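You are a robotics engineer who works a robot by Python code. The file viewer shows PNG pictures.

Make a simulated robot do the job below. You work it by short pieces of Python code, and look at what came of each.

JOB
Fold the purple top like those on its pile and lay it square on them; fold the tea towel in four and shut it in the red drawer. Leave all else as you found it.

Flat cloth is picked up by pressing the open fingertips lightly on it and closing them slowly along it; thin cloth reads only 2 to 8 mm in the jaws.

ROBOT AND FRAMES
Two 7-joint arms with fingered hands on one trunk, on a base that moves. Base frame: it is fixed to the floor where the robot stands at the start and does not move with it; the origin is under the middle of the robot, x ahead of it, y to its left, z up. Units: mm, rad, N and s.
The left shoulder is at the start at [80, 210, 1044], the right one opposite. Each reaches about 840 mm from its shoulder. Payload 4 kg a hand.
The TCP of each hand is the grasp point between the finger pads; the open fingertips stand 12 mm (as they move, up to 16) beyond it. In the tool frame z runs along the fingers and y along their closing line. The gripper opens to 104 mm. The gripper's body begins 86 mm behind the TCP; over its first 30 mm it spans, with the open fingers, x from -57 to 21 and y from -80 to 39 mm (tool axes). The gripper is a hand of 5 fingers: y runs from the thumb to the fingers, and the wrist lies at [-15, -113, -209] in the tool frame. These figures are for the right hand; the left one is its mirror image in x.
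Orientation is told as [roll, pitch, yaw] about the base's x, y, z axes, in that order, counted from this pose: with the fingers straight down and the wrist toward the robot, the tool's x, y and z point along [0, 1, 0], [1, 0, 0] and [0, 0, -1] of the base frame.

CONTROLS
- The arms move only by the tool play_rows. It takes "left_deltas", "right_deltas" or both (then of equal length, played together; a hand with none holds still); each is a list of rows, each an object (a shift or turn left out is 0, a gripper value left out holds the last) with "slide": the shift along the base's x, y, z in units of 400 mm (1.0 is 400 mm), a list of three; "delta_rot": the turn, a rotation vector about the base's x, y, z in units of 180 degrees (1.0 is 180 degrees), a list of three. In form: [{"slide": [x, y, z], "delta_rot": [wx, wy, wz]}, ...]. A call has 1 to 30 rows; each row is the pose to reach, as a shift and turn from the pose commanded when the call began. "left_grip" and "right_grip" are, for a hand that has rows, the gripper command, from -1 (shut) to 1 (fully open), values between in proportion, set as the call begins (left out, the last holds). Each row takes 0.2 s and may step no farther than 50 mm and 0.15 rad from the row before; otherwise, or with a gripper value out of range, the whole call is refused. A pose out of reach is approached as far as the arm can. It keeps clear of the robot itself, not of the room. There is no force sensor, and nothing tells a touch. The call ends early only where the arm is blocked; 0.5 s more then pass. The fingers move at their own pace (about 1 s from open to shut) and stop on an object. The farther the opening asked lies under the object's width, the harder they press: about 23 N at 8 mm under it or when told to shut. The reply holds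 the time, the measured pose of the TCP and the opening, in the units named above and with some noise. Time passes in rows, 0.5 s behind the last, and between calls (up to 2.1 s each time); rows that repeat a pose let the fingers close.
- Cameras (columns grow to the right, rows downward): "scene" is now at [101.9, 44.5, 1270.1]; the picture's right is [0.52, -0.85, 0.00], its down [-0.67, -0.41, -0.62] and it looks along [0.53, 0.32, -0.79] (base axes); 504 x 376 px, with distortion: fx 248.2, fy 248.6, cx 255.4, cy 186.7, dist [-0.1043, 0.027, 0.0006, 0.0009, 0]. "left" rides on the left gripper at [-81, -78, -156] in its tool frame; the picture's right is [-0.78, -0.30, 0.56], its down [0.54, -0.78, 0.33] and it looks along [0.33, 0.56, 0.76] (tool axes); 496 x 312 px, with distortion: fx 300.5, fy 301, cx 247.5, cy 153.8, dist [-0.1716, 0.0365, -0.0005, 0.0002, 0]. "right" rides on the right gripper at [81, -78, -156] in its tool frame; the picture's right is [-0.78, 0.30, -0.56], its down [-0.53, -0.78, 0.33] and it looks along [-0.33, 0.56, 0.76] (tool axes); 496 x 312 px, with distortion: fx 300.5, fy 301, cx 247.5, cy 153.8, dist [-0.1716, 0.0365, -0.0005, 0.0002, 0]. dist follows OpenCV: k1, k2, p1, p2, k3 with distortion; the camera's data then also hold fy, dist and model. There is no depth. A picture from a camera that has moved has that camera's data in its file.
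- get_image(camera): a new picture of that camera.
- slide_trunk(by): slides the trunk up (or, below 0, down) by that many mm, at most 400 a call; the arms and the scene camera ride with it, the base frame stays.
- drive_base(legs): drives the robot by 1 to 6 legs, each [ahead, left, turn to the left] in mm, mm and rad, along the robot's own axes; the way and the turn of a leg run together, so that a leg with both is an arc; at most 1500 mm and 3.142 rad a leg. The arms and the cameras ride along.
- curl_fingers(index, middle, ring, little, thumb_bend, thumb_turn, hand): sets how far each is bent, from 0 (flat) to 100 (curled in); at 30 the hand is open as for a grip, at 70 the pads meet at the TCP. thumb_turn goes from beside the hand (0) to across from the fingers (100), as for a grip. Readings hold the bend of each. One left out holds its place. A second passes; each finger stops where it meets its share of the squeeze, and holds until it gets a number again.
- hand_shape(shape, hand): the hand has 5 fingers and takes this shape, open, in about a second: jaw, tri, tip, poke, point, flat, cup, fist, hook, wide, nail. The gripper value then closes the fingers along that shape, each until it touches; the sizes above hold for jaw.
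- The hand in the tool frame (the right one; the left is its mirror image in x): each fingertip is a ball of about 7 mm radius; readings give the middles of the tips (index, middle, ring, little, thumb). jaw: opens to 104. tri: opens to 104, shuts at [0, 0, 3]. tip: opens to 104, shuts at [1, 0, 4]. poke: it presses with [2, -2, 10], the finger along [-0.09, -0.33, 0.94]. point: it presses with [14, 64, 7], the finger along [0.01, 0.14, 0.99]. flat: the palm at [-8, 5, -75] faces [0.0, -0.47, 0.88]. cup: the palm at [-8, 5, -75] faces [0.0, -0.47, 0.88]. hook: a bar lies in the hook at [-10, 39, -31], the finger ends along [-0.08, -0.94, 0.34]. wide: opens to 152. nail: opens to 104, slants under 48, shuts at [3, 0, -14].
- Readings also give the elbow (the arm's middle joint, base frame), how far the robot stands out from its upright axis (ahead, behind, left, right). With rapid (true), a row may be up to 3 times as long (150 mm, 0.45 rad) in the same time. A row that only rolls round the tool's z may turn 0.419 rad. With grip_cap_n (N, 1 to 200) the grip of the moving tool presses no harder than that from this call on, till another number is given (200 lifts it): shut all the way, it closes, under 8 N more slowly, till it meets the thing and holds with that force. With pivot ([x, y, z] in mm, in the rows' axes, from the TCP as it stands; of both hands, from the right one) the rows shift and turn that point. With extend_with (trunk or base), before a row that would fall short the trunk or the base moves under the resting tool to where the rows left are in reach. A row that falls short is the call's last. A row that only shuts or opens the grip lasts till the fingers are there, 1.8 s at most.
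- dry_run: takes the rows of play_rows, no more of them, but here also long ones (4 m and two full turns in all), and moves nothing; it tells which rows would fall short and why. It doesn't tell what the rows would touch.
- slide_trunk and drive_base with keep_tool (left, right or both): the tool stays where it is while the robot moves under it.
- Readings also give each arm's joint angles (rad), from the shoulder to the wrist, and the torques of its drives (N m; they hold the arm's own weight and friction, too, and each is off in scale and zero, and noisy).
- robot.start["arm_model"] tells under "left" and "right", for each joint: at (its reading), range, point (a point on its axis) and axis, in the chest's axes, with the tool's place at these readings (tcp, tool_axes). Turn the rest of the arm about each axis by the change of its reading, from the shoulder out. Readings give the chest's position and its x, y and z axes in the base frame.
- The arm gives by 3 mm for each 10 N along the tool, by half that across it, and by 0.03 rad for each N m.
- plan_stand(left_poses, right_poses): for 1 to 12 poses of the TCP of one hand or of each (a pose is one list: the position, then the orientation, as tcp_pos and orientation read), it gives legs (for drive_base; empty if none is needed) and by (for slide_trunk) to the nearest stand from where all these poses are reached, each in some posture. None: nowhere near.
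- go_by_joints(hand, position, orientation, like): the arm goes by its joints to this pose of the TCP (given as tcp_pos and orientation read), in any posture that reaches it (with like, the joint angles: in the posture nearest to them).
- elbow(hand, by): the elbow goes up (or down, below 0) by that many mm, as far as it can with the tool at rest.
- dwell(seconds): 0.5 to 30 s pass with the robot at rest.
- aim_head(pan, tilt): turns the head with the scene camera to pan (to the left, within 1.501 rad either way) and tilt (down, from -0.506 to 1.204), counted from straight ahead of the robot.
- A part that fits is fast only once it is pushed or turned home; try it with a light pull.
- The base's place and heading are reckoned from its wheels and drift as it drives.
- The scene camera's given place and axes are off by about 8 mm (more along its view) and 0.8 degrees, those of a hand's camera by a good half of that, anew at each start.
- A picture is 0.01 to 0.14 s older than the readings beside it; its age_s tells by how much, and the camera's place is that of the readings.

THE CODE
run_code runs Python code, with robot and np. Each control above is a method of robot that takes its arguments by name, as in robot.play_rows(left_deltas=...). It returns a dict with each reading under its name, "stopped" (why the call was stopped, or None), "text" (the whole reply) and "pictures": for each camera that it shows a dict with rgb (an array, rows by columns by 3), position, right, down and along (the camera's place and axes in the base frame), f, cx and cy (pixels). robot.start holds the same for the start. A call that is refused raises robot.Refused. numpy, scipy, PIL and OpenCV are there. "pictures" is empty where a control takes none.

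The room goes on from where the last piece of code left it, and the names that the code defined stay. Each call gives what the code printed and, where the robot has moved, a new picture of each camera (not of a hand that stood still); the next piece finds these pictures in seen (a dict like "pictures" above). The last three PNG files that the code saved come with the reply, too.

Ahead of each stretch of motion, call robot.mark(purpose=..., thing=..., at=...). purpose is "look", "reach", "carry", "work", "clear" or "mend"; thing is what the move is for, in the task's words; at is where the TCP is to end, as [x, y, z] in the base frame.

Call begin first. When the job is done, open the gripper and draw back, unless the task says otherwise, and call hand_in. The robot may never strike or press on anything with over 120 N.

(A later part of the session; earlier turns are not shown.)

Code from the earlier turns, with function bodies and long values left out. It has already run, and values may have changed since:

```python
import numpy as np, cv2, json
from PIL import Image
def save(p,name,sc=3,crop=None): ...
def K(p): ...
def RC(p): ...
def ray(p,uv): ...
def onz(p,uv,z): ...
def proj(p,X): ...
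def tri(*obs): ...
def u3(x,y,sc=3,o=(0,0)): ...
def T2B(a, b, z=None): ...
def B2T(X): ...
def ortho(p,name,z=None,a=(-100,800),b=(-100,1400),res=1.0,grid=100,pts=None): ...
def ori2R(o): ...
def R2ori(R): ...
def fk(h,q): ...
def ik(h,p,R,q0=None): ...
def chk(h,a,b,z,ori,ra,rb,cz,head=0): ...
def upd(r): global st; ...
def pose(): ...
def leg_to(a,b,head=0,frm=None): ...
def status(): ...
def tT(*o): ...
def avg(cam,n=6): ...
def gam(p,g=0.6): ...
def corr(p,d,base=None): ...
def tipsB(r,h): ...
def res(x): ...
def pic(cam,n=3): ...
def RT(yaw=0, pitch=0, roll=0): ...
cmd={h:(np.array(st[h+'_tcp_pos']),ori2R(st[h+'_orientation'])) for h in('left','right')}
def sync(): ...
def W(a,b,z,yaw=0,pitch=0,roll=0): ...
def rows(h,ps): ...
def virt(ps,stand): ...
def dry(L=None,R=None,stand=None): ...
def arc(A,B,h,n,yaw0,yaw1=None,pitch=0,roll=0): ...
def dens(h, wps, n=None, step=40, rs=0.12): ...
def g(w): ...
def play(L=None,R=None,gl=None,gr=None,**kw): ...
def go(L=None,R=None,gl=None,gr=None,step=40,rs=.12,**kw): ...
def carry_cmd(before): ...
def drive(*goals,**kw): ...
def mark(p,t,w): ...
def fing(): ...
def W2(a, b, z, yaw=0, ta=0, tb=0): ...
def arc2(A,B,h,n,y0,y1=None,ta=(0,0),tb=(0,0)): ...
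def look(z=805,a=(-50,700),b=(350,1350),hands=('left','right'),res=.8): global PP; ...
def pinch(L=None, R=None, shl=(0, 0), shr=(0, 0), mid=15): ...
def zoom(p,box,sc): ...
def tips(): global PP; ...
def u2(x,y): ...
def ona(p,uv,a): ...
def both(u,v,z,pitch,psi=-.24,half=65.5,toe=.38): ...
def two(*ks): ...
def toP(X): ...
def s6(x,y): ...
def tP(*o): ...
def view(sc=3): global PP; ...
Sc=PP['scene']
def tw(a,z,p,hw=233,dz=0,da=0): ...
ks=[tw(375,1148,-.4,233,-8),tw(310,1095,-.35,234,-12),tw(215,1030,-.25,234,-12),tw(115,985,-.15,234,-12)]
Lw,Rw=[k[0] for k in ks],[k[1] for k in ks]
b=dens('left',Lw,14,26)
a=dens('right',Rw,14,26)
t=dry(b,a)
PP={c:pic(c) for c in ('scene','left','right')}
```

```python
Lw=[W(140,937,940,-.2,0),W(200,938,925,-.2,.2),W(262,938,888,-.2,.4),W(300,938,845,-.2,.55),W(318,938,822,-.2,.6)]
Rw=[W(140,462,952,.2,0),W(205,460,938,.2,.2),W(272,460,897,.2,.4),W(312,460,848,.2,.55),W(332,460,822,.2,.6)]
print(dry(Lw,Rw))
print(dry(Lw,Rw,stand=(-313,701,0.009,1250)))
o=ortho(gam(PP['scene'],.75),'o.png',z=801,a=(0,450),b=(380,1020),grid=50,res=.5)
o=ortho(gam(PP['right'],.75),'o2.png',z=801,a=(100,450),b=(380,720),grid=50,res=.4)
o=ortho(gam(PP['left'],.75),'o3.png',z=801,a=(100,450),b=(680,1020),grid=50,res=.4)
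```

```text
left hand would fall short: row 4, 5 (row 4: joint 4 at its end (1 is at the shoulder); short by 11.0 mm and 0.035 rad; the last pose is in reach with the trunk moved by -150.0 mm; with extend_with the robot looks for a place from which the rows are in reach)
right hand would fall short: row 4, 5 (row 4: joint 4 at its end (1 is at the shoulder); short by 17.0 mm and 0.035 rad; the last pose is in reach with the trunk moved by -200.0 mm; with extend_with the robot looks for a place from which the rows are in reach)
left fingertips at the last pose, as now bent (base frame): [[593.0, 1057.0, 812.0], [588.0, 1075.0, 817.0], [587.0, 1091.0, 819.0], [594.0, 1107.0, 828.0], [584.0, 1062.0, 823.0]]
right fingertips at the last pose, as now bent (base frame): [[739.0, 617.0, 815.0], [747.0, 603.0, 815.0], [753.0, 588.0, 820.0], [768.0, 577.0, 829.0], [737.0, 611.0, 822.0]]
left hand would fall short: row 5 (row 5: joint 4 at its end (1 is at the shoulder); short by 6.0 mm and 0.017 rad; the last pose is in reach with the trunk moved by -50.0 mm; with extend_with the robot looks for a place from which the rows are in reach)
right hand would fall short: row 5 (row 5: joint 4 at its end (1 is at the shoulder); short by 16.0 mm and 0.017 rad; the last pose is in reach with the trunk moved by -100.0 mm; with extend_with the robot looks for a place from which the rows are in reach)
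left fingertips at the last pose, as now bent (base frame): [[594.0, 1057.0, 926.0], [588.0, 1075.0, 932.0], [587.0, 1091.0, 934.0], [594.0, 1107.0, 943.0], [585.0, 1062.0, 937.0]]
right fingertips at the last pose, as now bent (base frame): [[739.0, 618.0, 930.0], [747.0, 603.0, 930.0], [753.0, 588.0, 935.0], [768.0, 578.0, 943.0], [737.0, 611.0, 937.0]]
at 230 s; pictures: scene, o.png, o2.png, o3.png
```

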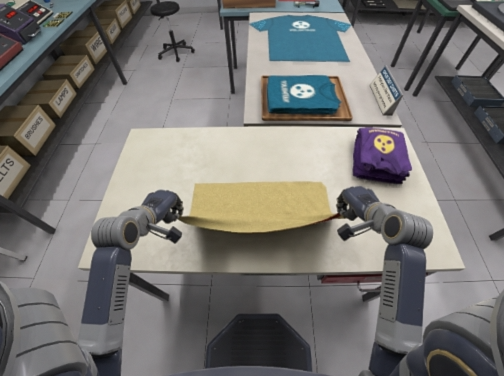

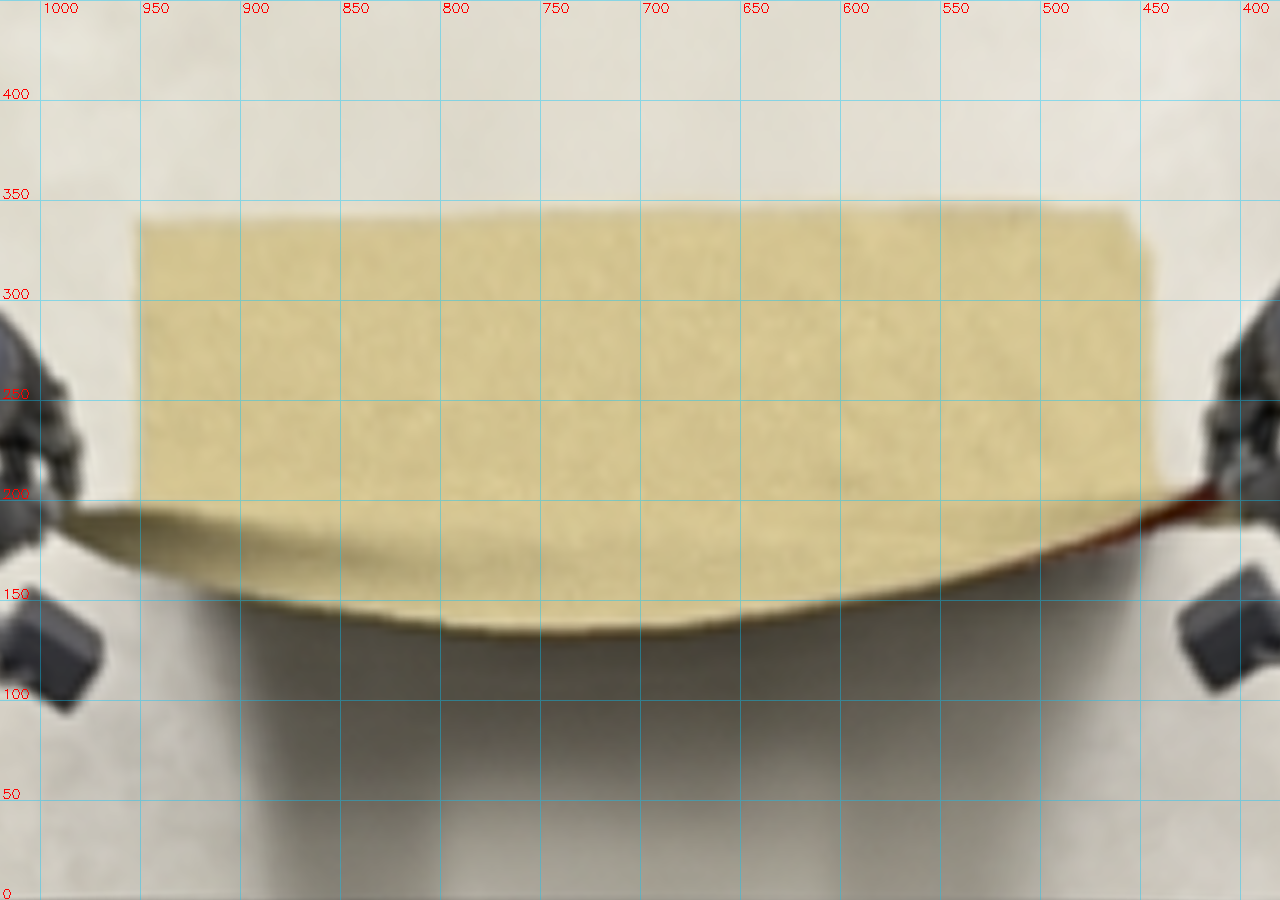

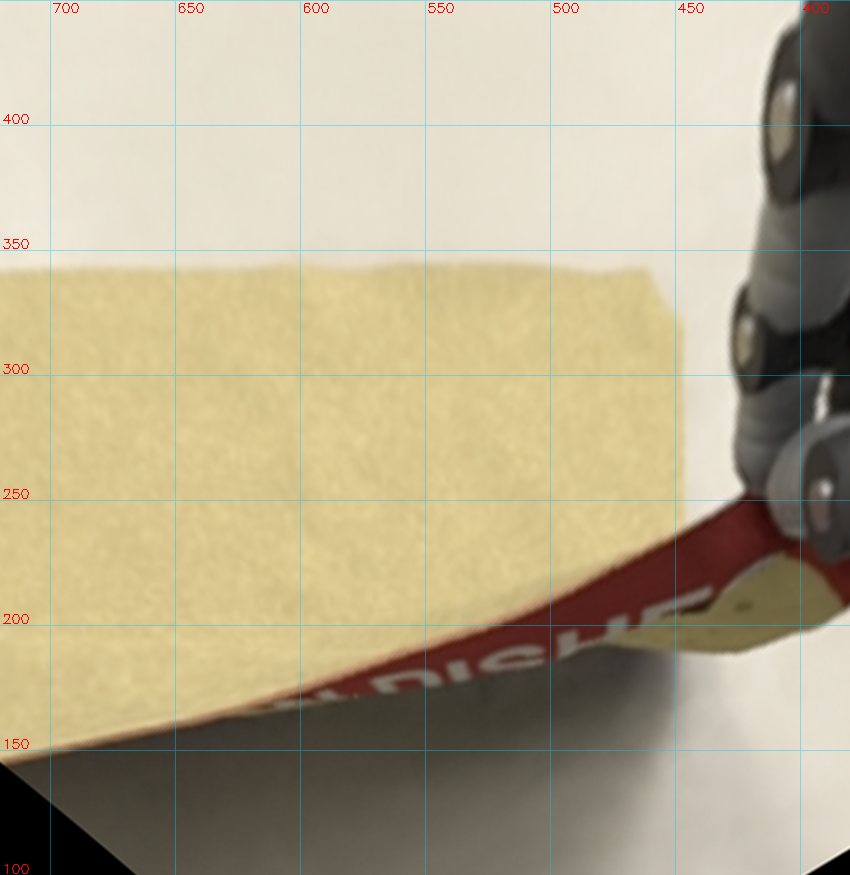

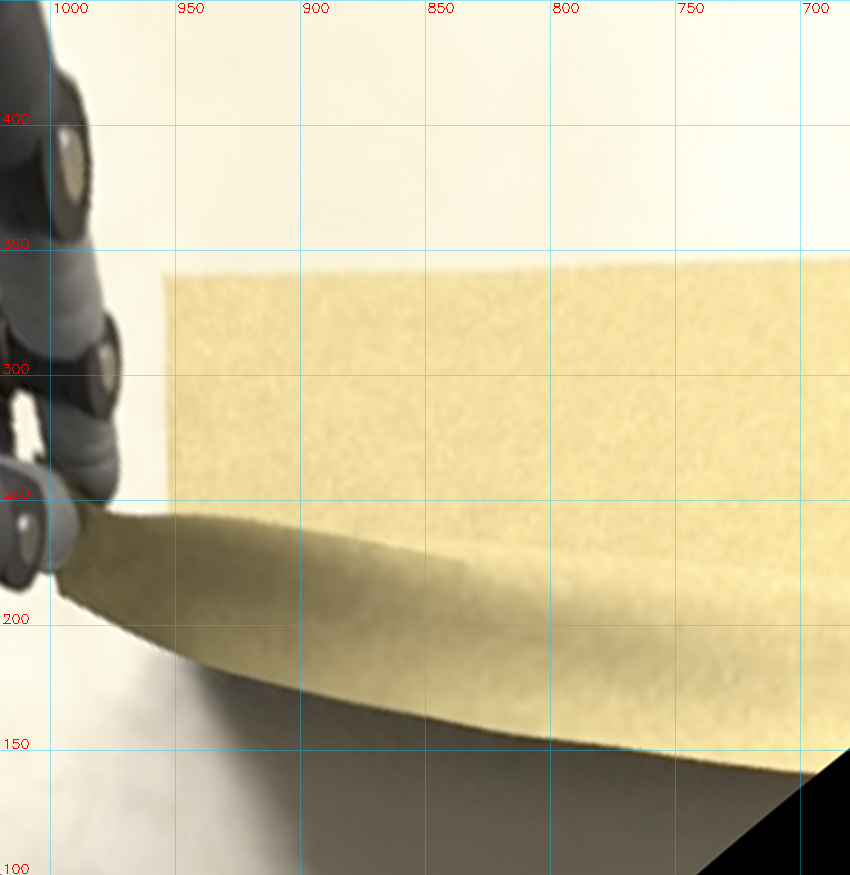

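```python
Lw=[W(140,938,942,-.2,0),W(200,940,928,-.2,.2),W(262,940,890,-.2,.35),W(300,940,845,-.2,.45),W(322,940,822,-.2,.5)]
Rw=[W(140,462,954,.2,0),W(205,460,940,.2,.2),W(272,460,898,.2,.35),W(312,460,848,.2,.45),W(336,460,822,.2,.5)]
t=dry(Lw,Rw,stand=(-313,701,0.009,1185)); print(t[:300])
if t.startswith('every'):
    mark('work','tea towel',Lw[2])
    keep=dict(cmd)
    upd(robot.slide_trunk(by=-180,keep_tool='both')); sync(); status()
    print(dry(Lw,Rw)[:200])
    go(Lw[:3],Rw[:3],step=30)
    status(); fing()
    PP={c:pic(c) for c in ('scene','left','right')}
    save(gam(PP['scene'],.8),'a.png',3)
    save(gam(PP['left'],.7),'l.png',2); save(gam(PP['right'],.7),'r.png',2)
```

```text
every row is in reach
left fingertips at the last pose, as now bent (base frame): [[598.0, 1060.0, 992.0], [592.0, 1078.0, 997.0], [590.0, 1094.0, 999.0], [596.0, 1110.0, 1009.0], [588.0, 1065.0, 1002.0]]
right fingertips at the last pose, as now bent (base frame): [[743.0, 619.0, 995.0], [751.0, 60
t 233.5 robot [-312.708  700.99     0.009] chest z 1185.2 out [471.0, 270.0, 326.0, 330.0]
left [112.1 936.6 972.4] [-0.001 -0.149 -0.198] w 2.8 elb [-123.  831.  919.] q [-0.53  0.52  0.95  2.27  0.07 -1.93 -0.65]
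right [114.7 467.7 988.2] [ 0.003 -0.151  0.197] w 4.5 elb [-119.  524.  910.] q [-0.18  0.46  0.57  2.28  0.21 -1.98 -0.47]
every row is in reach
left fingertips at the last pose, as now bent (base frame): [[600.0, 1058.0, 813.0], [594.0, 1075.0, 817.0], [593.0, 1091.0, 819.0], [599.0, 1108.0, 829.0], [590.0, 1063.0, 822.0
t 235.5 robot [-312.708  700.99     0.009] chest z 1182.6 out [655.0, 270.0, 303.0, 312.0]
left [262.7 940.9 890.5] [-0.004  0.356 -0.202] w 2.8 elb [-13. 842. 993.] q [-0.26  0.93  0.66  1.23 -0.39 -1.74 -0.57]
right [271.7 461.5 894.9] [-0.003  0.355  0.201] w 4.5 elb [-10. 517. 978.] q [-0.07  0.89  0.34  1.2  -0.16 -1.78 -0.44]
left 2.8 [[269.0, 932.0, 884.0], [268.0, 951.0, 888.0], [271.0, 966.0, 889.0], [280.0, 982.0, 900.0], [260.0, 942.0, 892.0]] dz 0.5 tq [-0.13, 13.4, -1.52, 5.01, 0.27, 0.35, -0.19]
right 4.5 [[278.0, 469.0, 889.0], [280.0, 452.0, 889.0], [281.0, 436.0, 893.0], [290.0, 421.0, 904.0], [271.0, 463.0, 895.0]] dz -3.1 tq [-0.33, 12.86, -1.72, 4.91, 0.05, 0.46, 0.07]
at 236 s; pictures: scene, right, left, a.png, l.png, r.png
```

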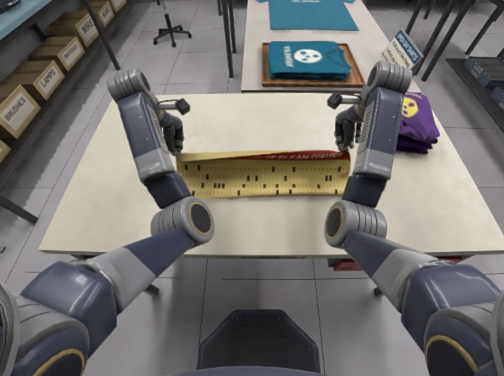

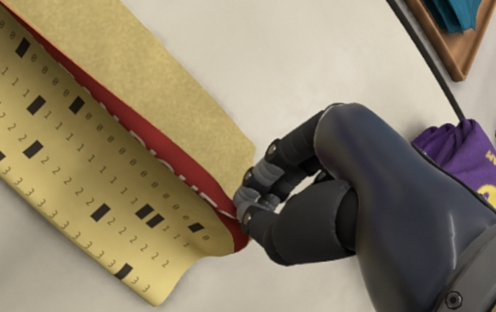

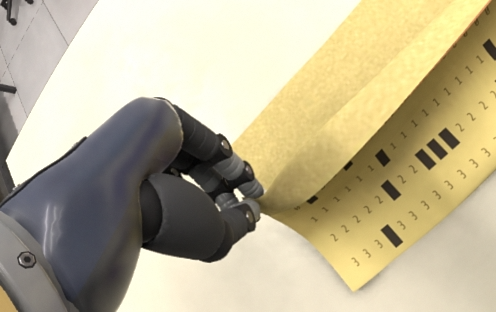

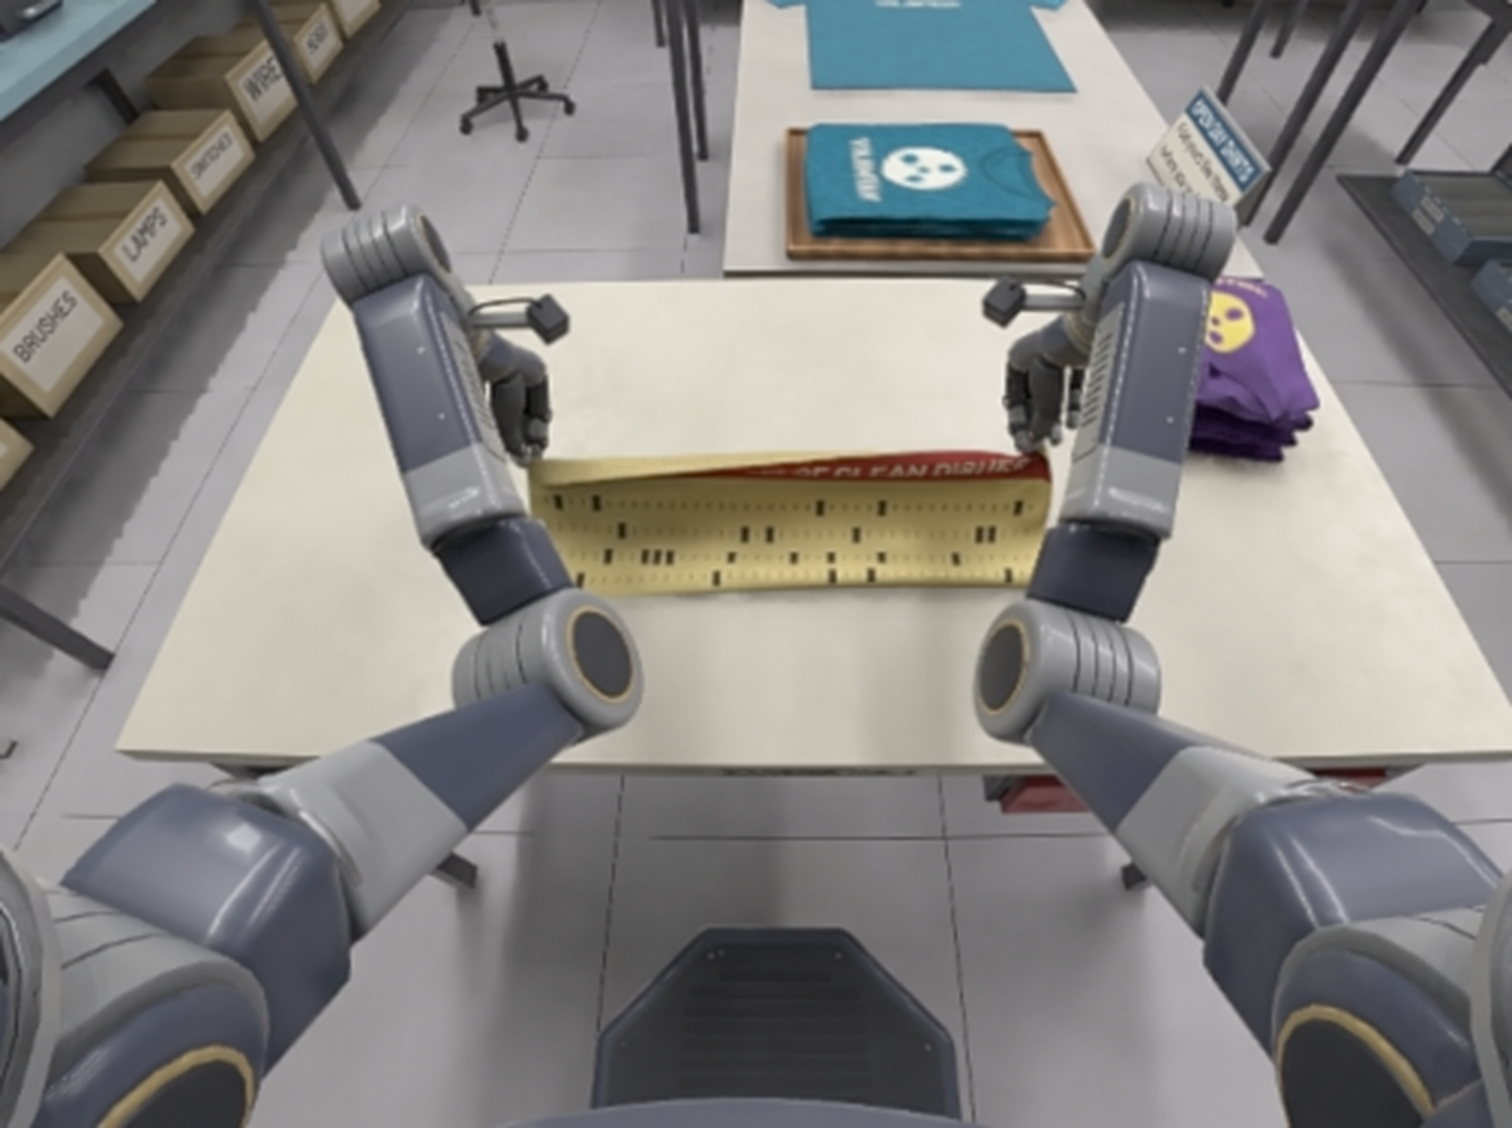

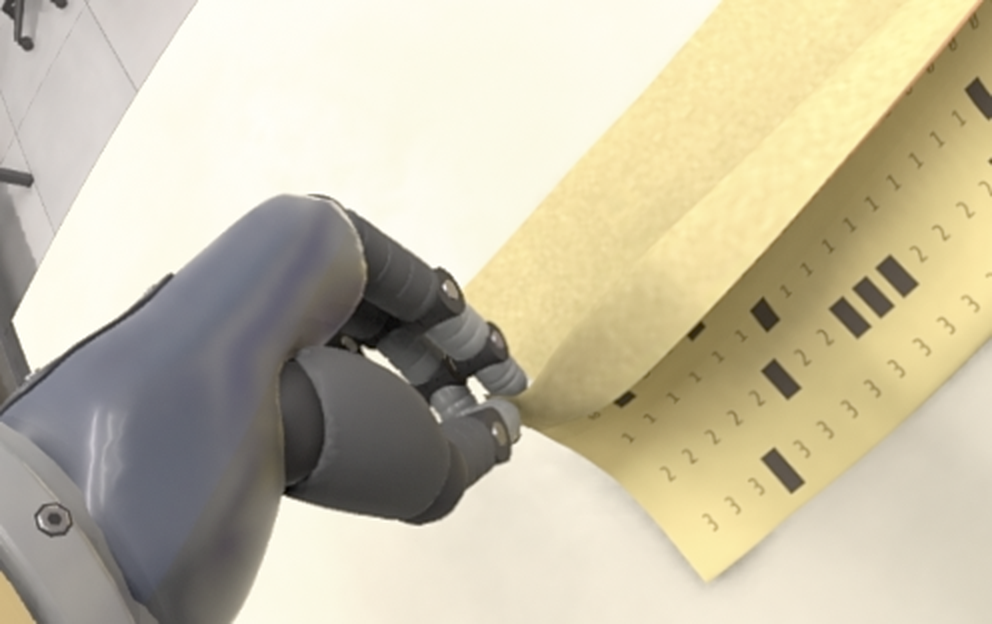

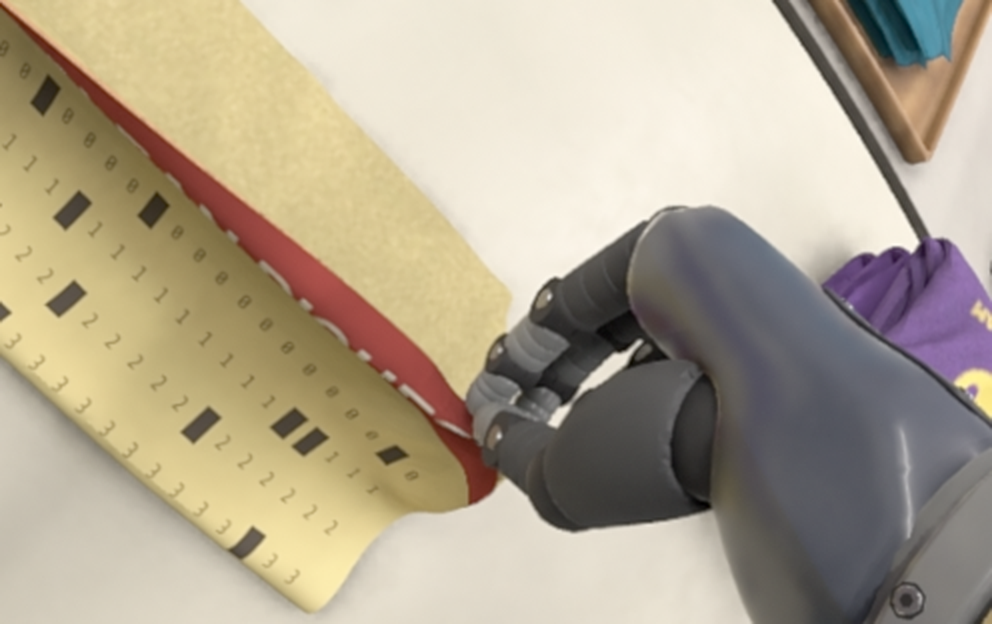

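```python
print(B2T(onz(PP['left'],u2(707,580),806)).round(), B2T(onz(PP['right'],u2(315,612),808)).round(), B2T(onz(PP['right'],u2(510,297),801)).round())
print(B2T(onz(PP['left'],u2(720,2),801)).round(),B2T(onz(PP['left'],u2(470,272),801)).round())
print(B2T(onz(PP['left'],u2(990,335),806)).round(),B2T(onz(PP['right'],u2(2,345),806)).round())
ortho(gam(PP['scene'],.75),'o.png',z=803,a=(100,450),b=(380,1020),grid=50,res=.5)
save(gam(PP['scene'],.7),'a.png',6,crop=(150,120,380,215))
```

```text
[164. 947. 806.] [174. 435. 808.] [343. 459. 801.]
[343. 768. 801.] [341. 940. 801.]
[166. 799. 806.] [176. 602. 806.]
at 236 s; pictures: o.png, a.png
```

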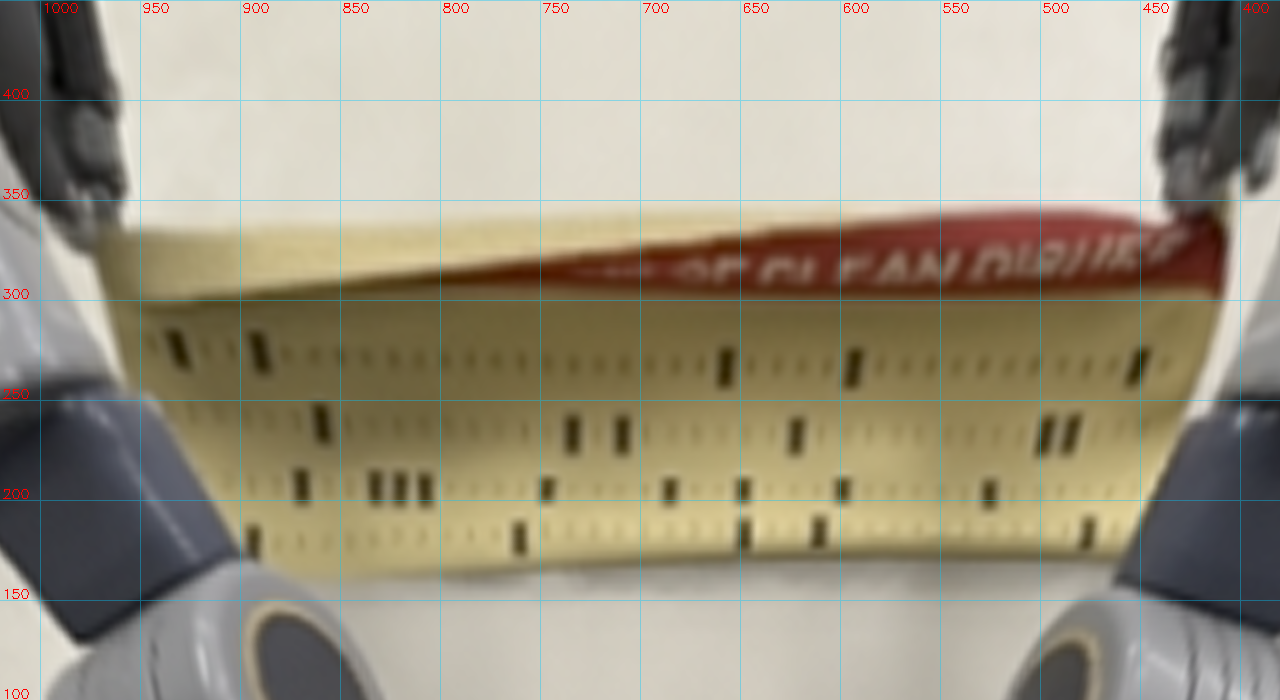

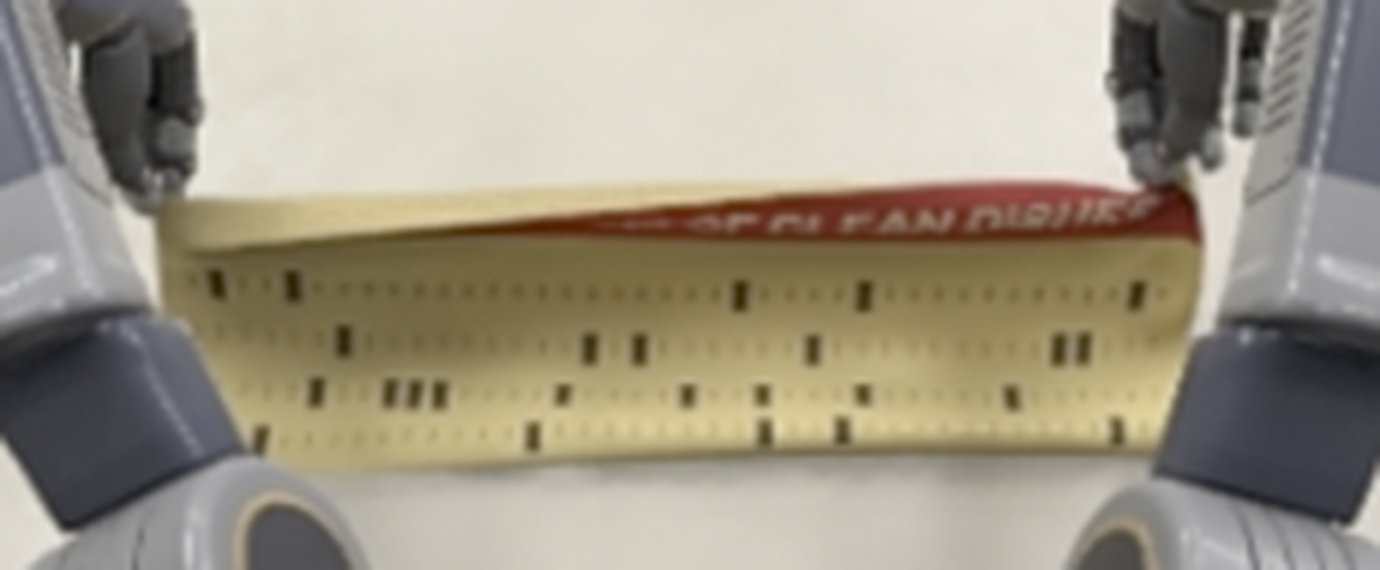

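```python
Lw=[W(292,941,856,-.2,.4),W(306,941,830,-.2,.45)]
Rw=[W(312,461,856,.2,.45),W(334,462,826,.2,.5)]
mark('work','tea towel',Lw[-1])
go(Lw,Rw,step=25)
fing()
PP={c:pic(c) for c in ('scene','left','right')}
save(gam(PP['scene'],.7),'a.png',6,crop=(150,110,380,215))
save(gam(PP['left'],.7),'l.png',2); save(gam(PP['right'],.7),'r.png',2)
```

```text
left 2.8 [[313.0, 934.0, 821.0], [312.0, 952.0, 825.0], [316.0, 968.0, 827.0], [325.0, 983.0, 837.0], [306.0, 942.0, 829.0]] dz -1.7 tq [0.28, 15.96, -1.45, 5.64, 0.1, 0.31, -0.1]
right 4.5 [[338.0, 470.0, 816.0], [341.0, 454.0, 817.0], [341.0, 438.0, 822.0], [353.0, 423.0, 831.0], [333.0, 464.0, 823.0]] dz -2.6 tq [0.0, 15.42, -1.22, 5.35, -0.14, 0.26, 0.08]
at 238 s; pictures: scene, right, left, a.png, l.png, r.png
```

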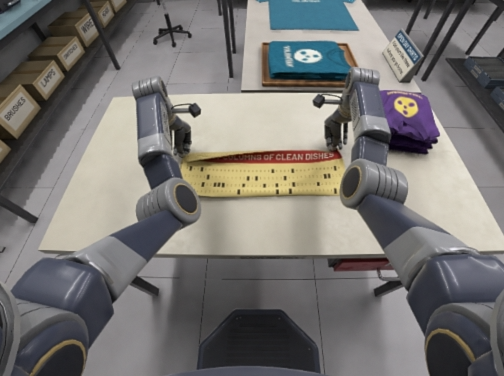

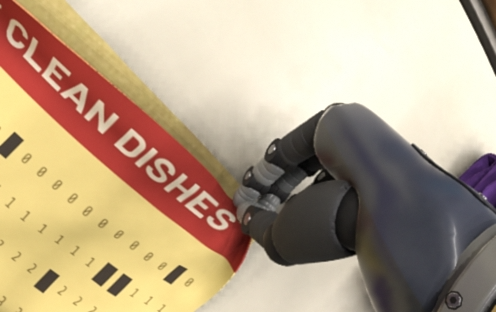

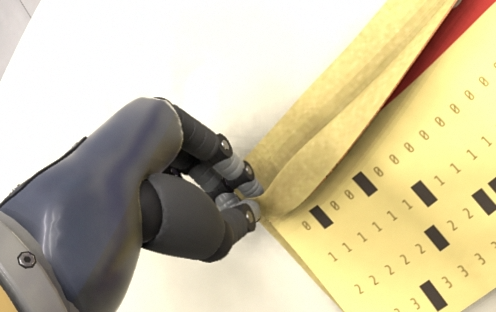

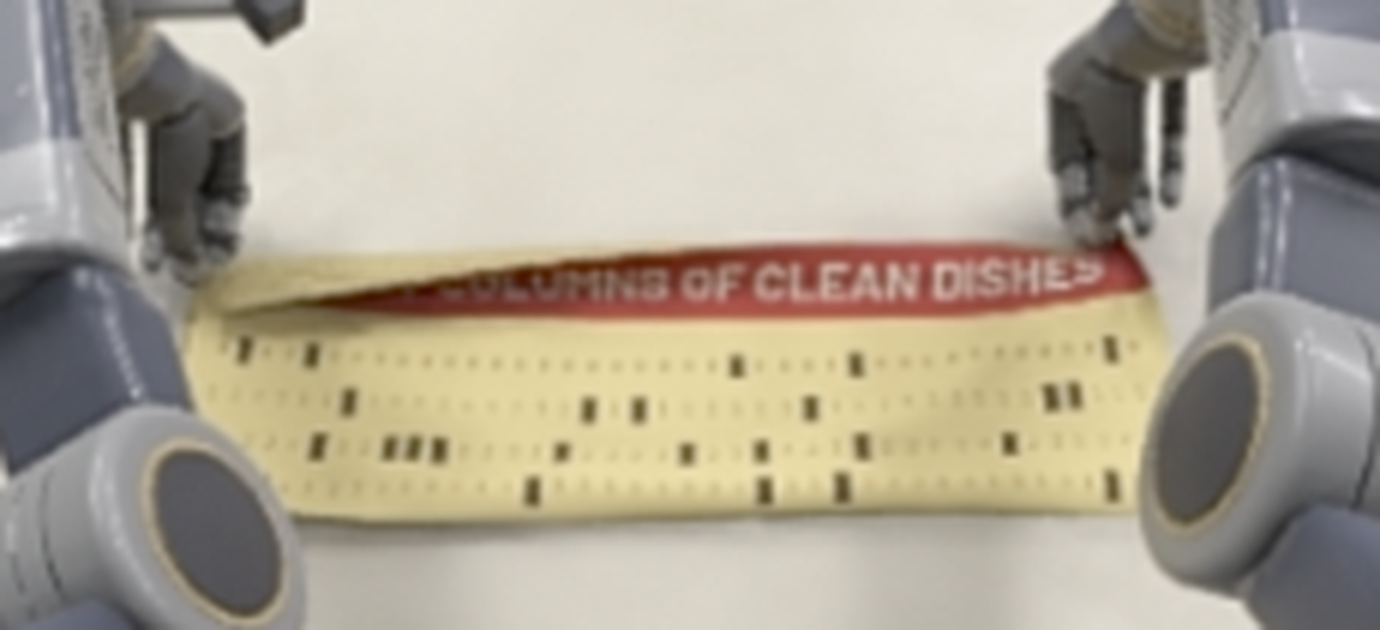

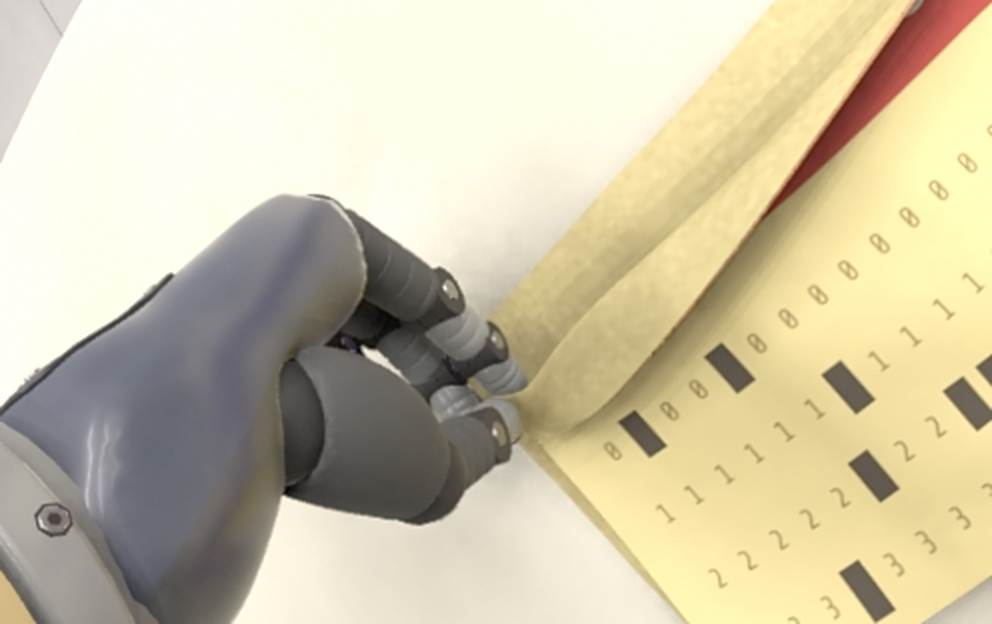

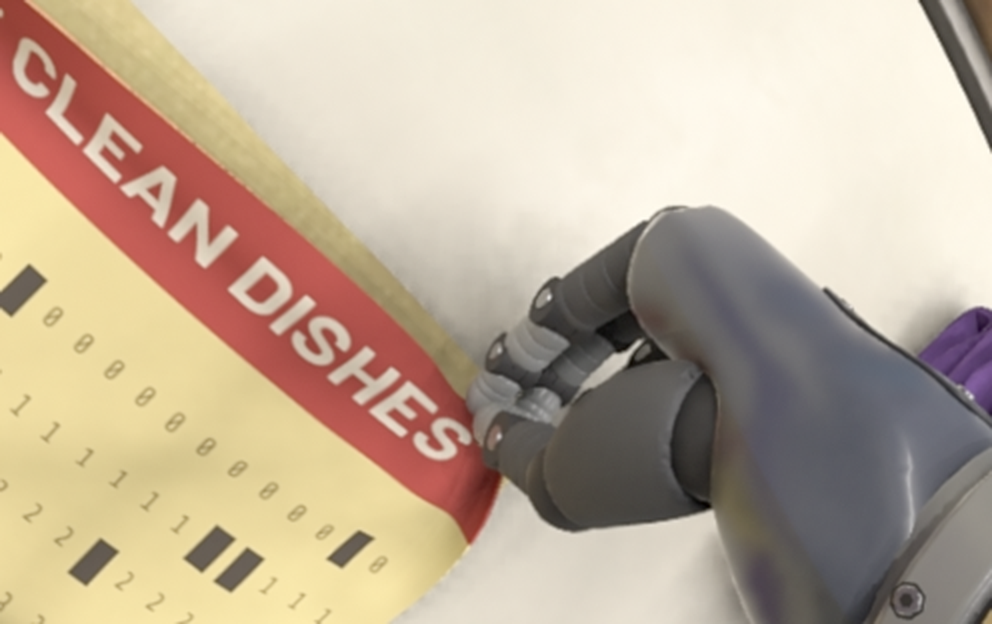

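```python
ortho(gam(PP['scene'],.75),'o.png',z=804,a=(100,450),b=(380,1020),grid=50,res=.5)
ortho(gam(PP['right'],.75),'o2.png',z=804,a=(150,400),b=(400,720),grid=50,res=.33)
ortho(gam(PP['left'],.9),'o3.png',z=804,a=(150,400),b=(680,1000),grid=50,res=.33);
```

```text
at 238 s; pictures: o.png, o2.png, o3.png
```

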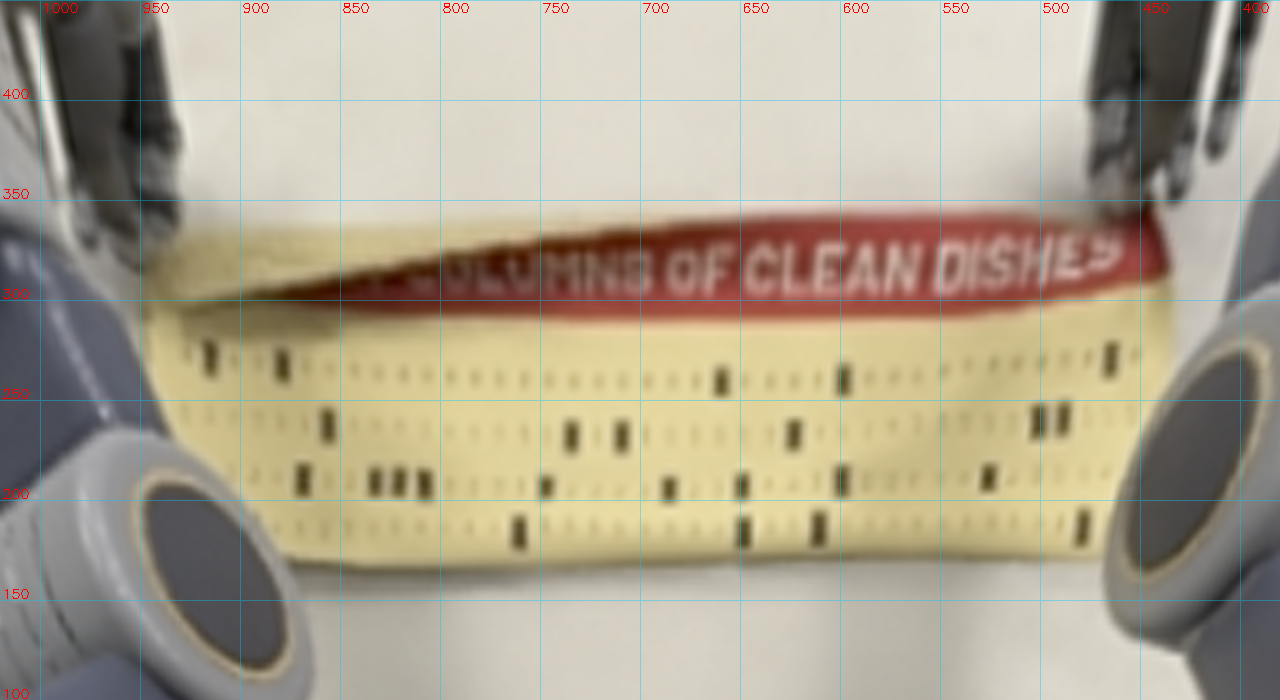

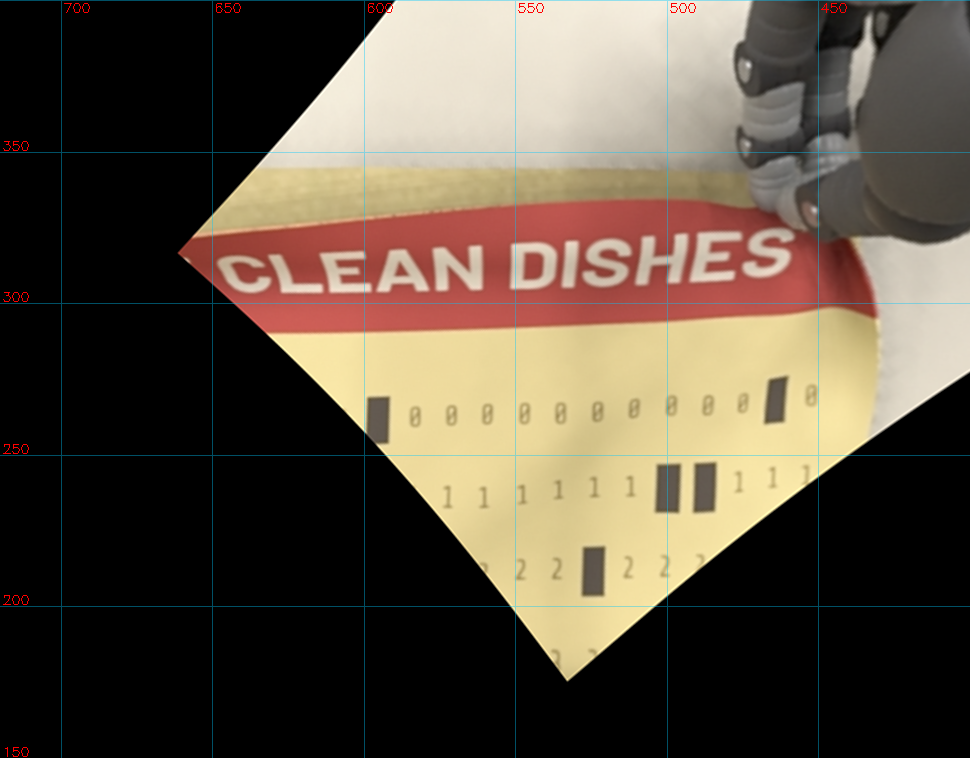

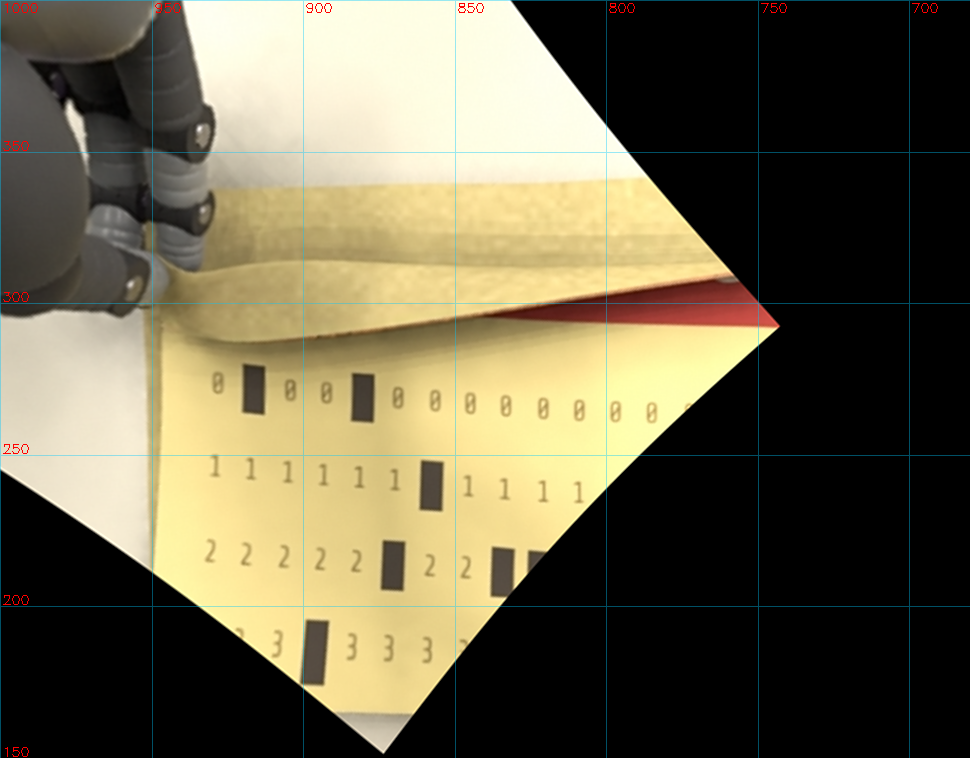

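```python
mark('clear','tea towel',W(320,965,880))
play([W(308,943,828,-.2,.4)],[W(335,467,824,.2,.45)])
play([W(314,943,828,-.2,.35)]*2,[W(336,467,824,.2,.4)]*2,gl=26,gr=26)
go([W(322,952,850,-.2,.25),W(310,965,885,-.2,.1)],[W(342,462,850,.2,.3),W(320,450,890,.2,.1)],step=25)
fing()
PP={c:pic(c) for c in ('scene','left','right')}
ortho(gam(PP['scene'],.75),'o.png',z=804,a=(100,450),b=(380,1020),grid=50,res=.5)
save(gam(PP['left'],.7),'l.png',2); save(gam(PP['right'],.7),'r.png',2)
```

```text
left 26.2 [[328.0, 956.0, 877.0], [331.0, 972.0, 878.0], [336.0, 987.0, 881.0], [341.0, 1002.0, 893.0], [289.0, 969.0, 882.0]] dz -1.9 tq [0.17, 14.27, -1.99, 4.91, 0.46, 0.63, -0.09]
right 25.6 [[335.0, 460.0, 882.0], [340.0, 444.0, 882.0], [344.0, 428.0, 885.0], [349.0, 413.0, 898.0], [297.0, 447.0, 887.0]] dz -2.1 tq [-0.17, 13.4, -2.06, 4.44, 0.29, 0.75, 0.13]
at 241 s; pictures: scene, right, left, o.png, l.png, r.png
```

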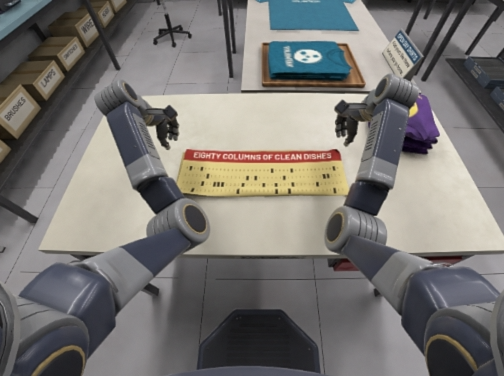

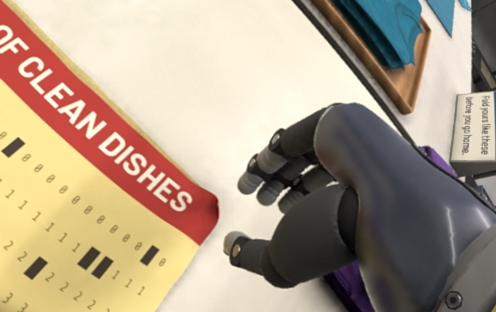

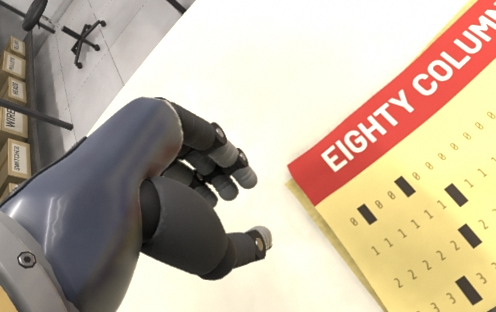

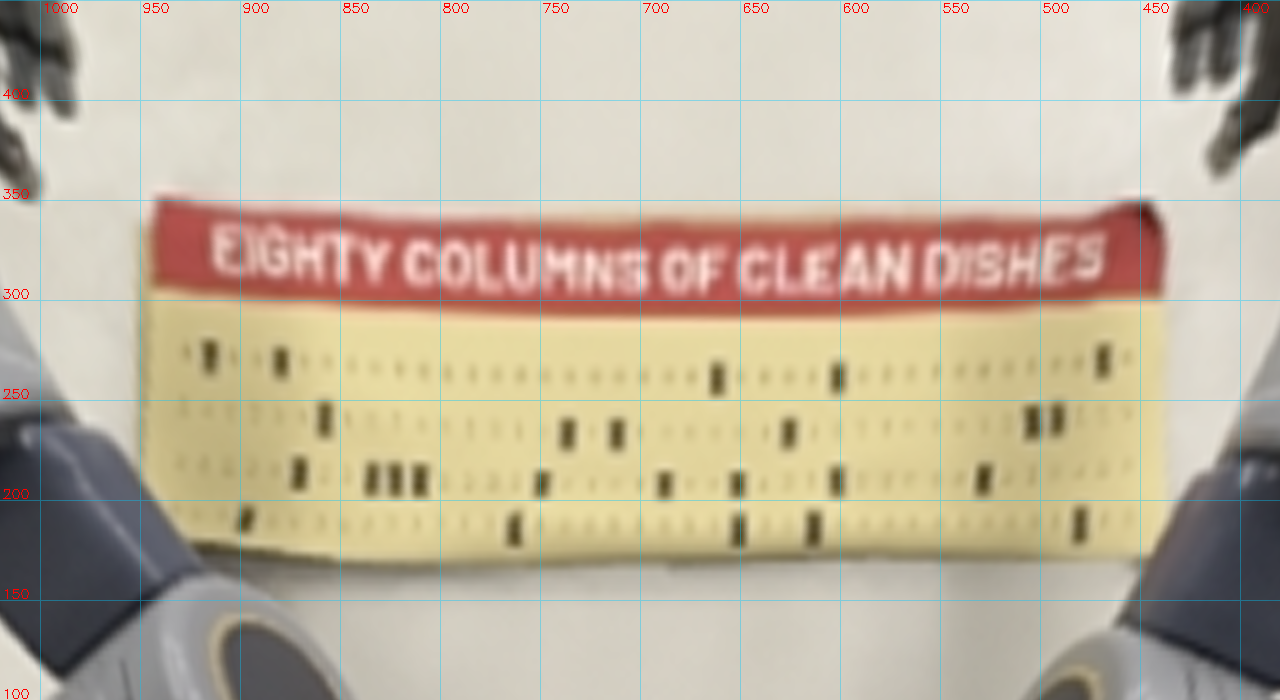

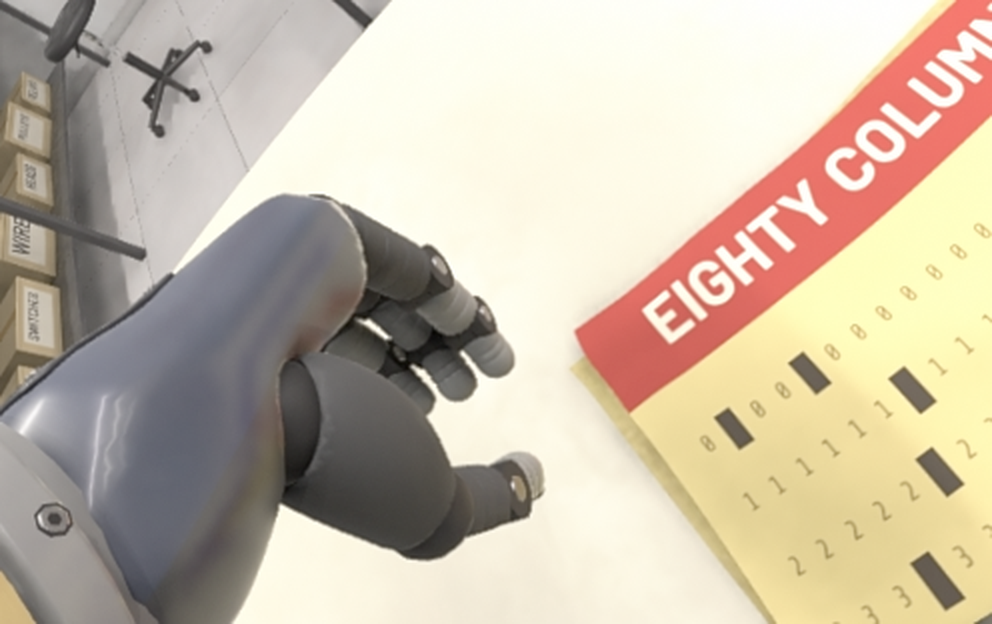

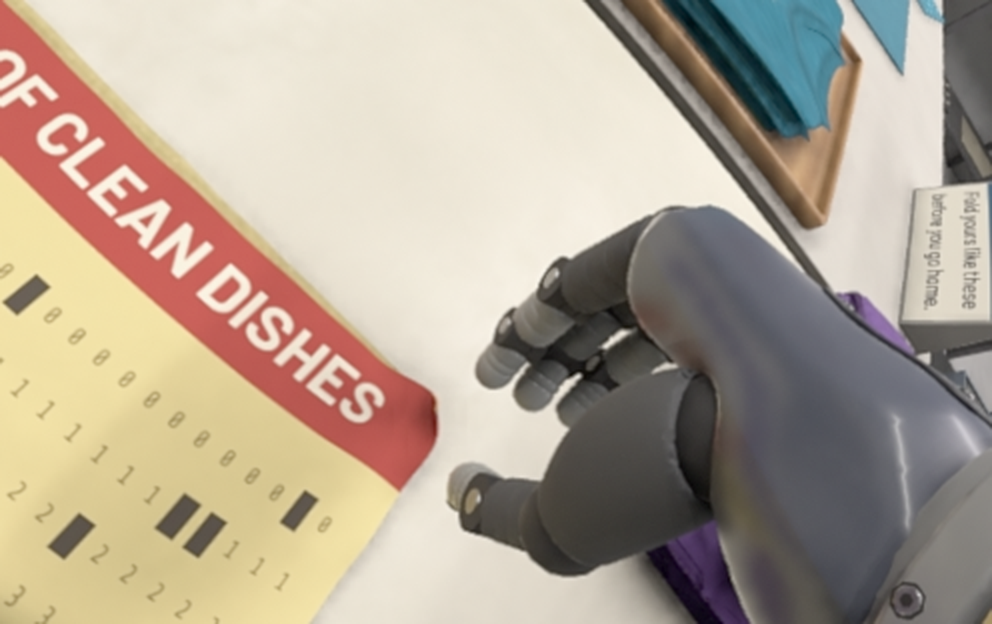

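```python
pr=pic('right',6); ps=pic('scene',6)
Image.fromarray(np.hstack([zoom(pr,(160,160,250,260),8),zoom(ps,(318,132,354,172),20)])).save('a.png')
ortho(gam(pr,.75),'o2.png',z=804,a=(200,400),b=(400,620),grid=50,res=.25);
ortho(gam(PP['left'],1.2),'o3.png',z=804,a=(200,400),b=(780,1000),grid=50,res=.25);
status()
```

```text
t 241.2 robot [-312.708  700.99     0.009] chest z 1183.9 out [692.0, 270.0, 341.0, 338.0]
left [310.  965.1 883.1] [ 0.002  0.097 -0.199] w 26.2 elb [-14. 855. 986.] q [-0.22  0.9   0.73  1.23 -0.24 -1.49 -0.67]
right [318.  450.4 887.9] [-0.001  0.101  0.202] w 25.6 elb [-22. 516. 970.] q [-0.06  0.84  0.41  1.21 -0.05 -1.51 -0.5 ]
at 241 s; pictures: a.png, o2.png, o3.png
```

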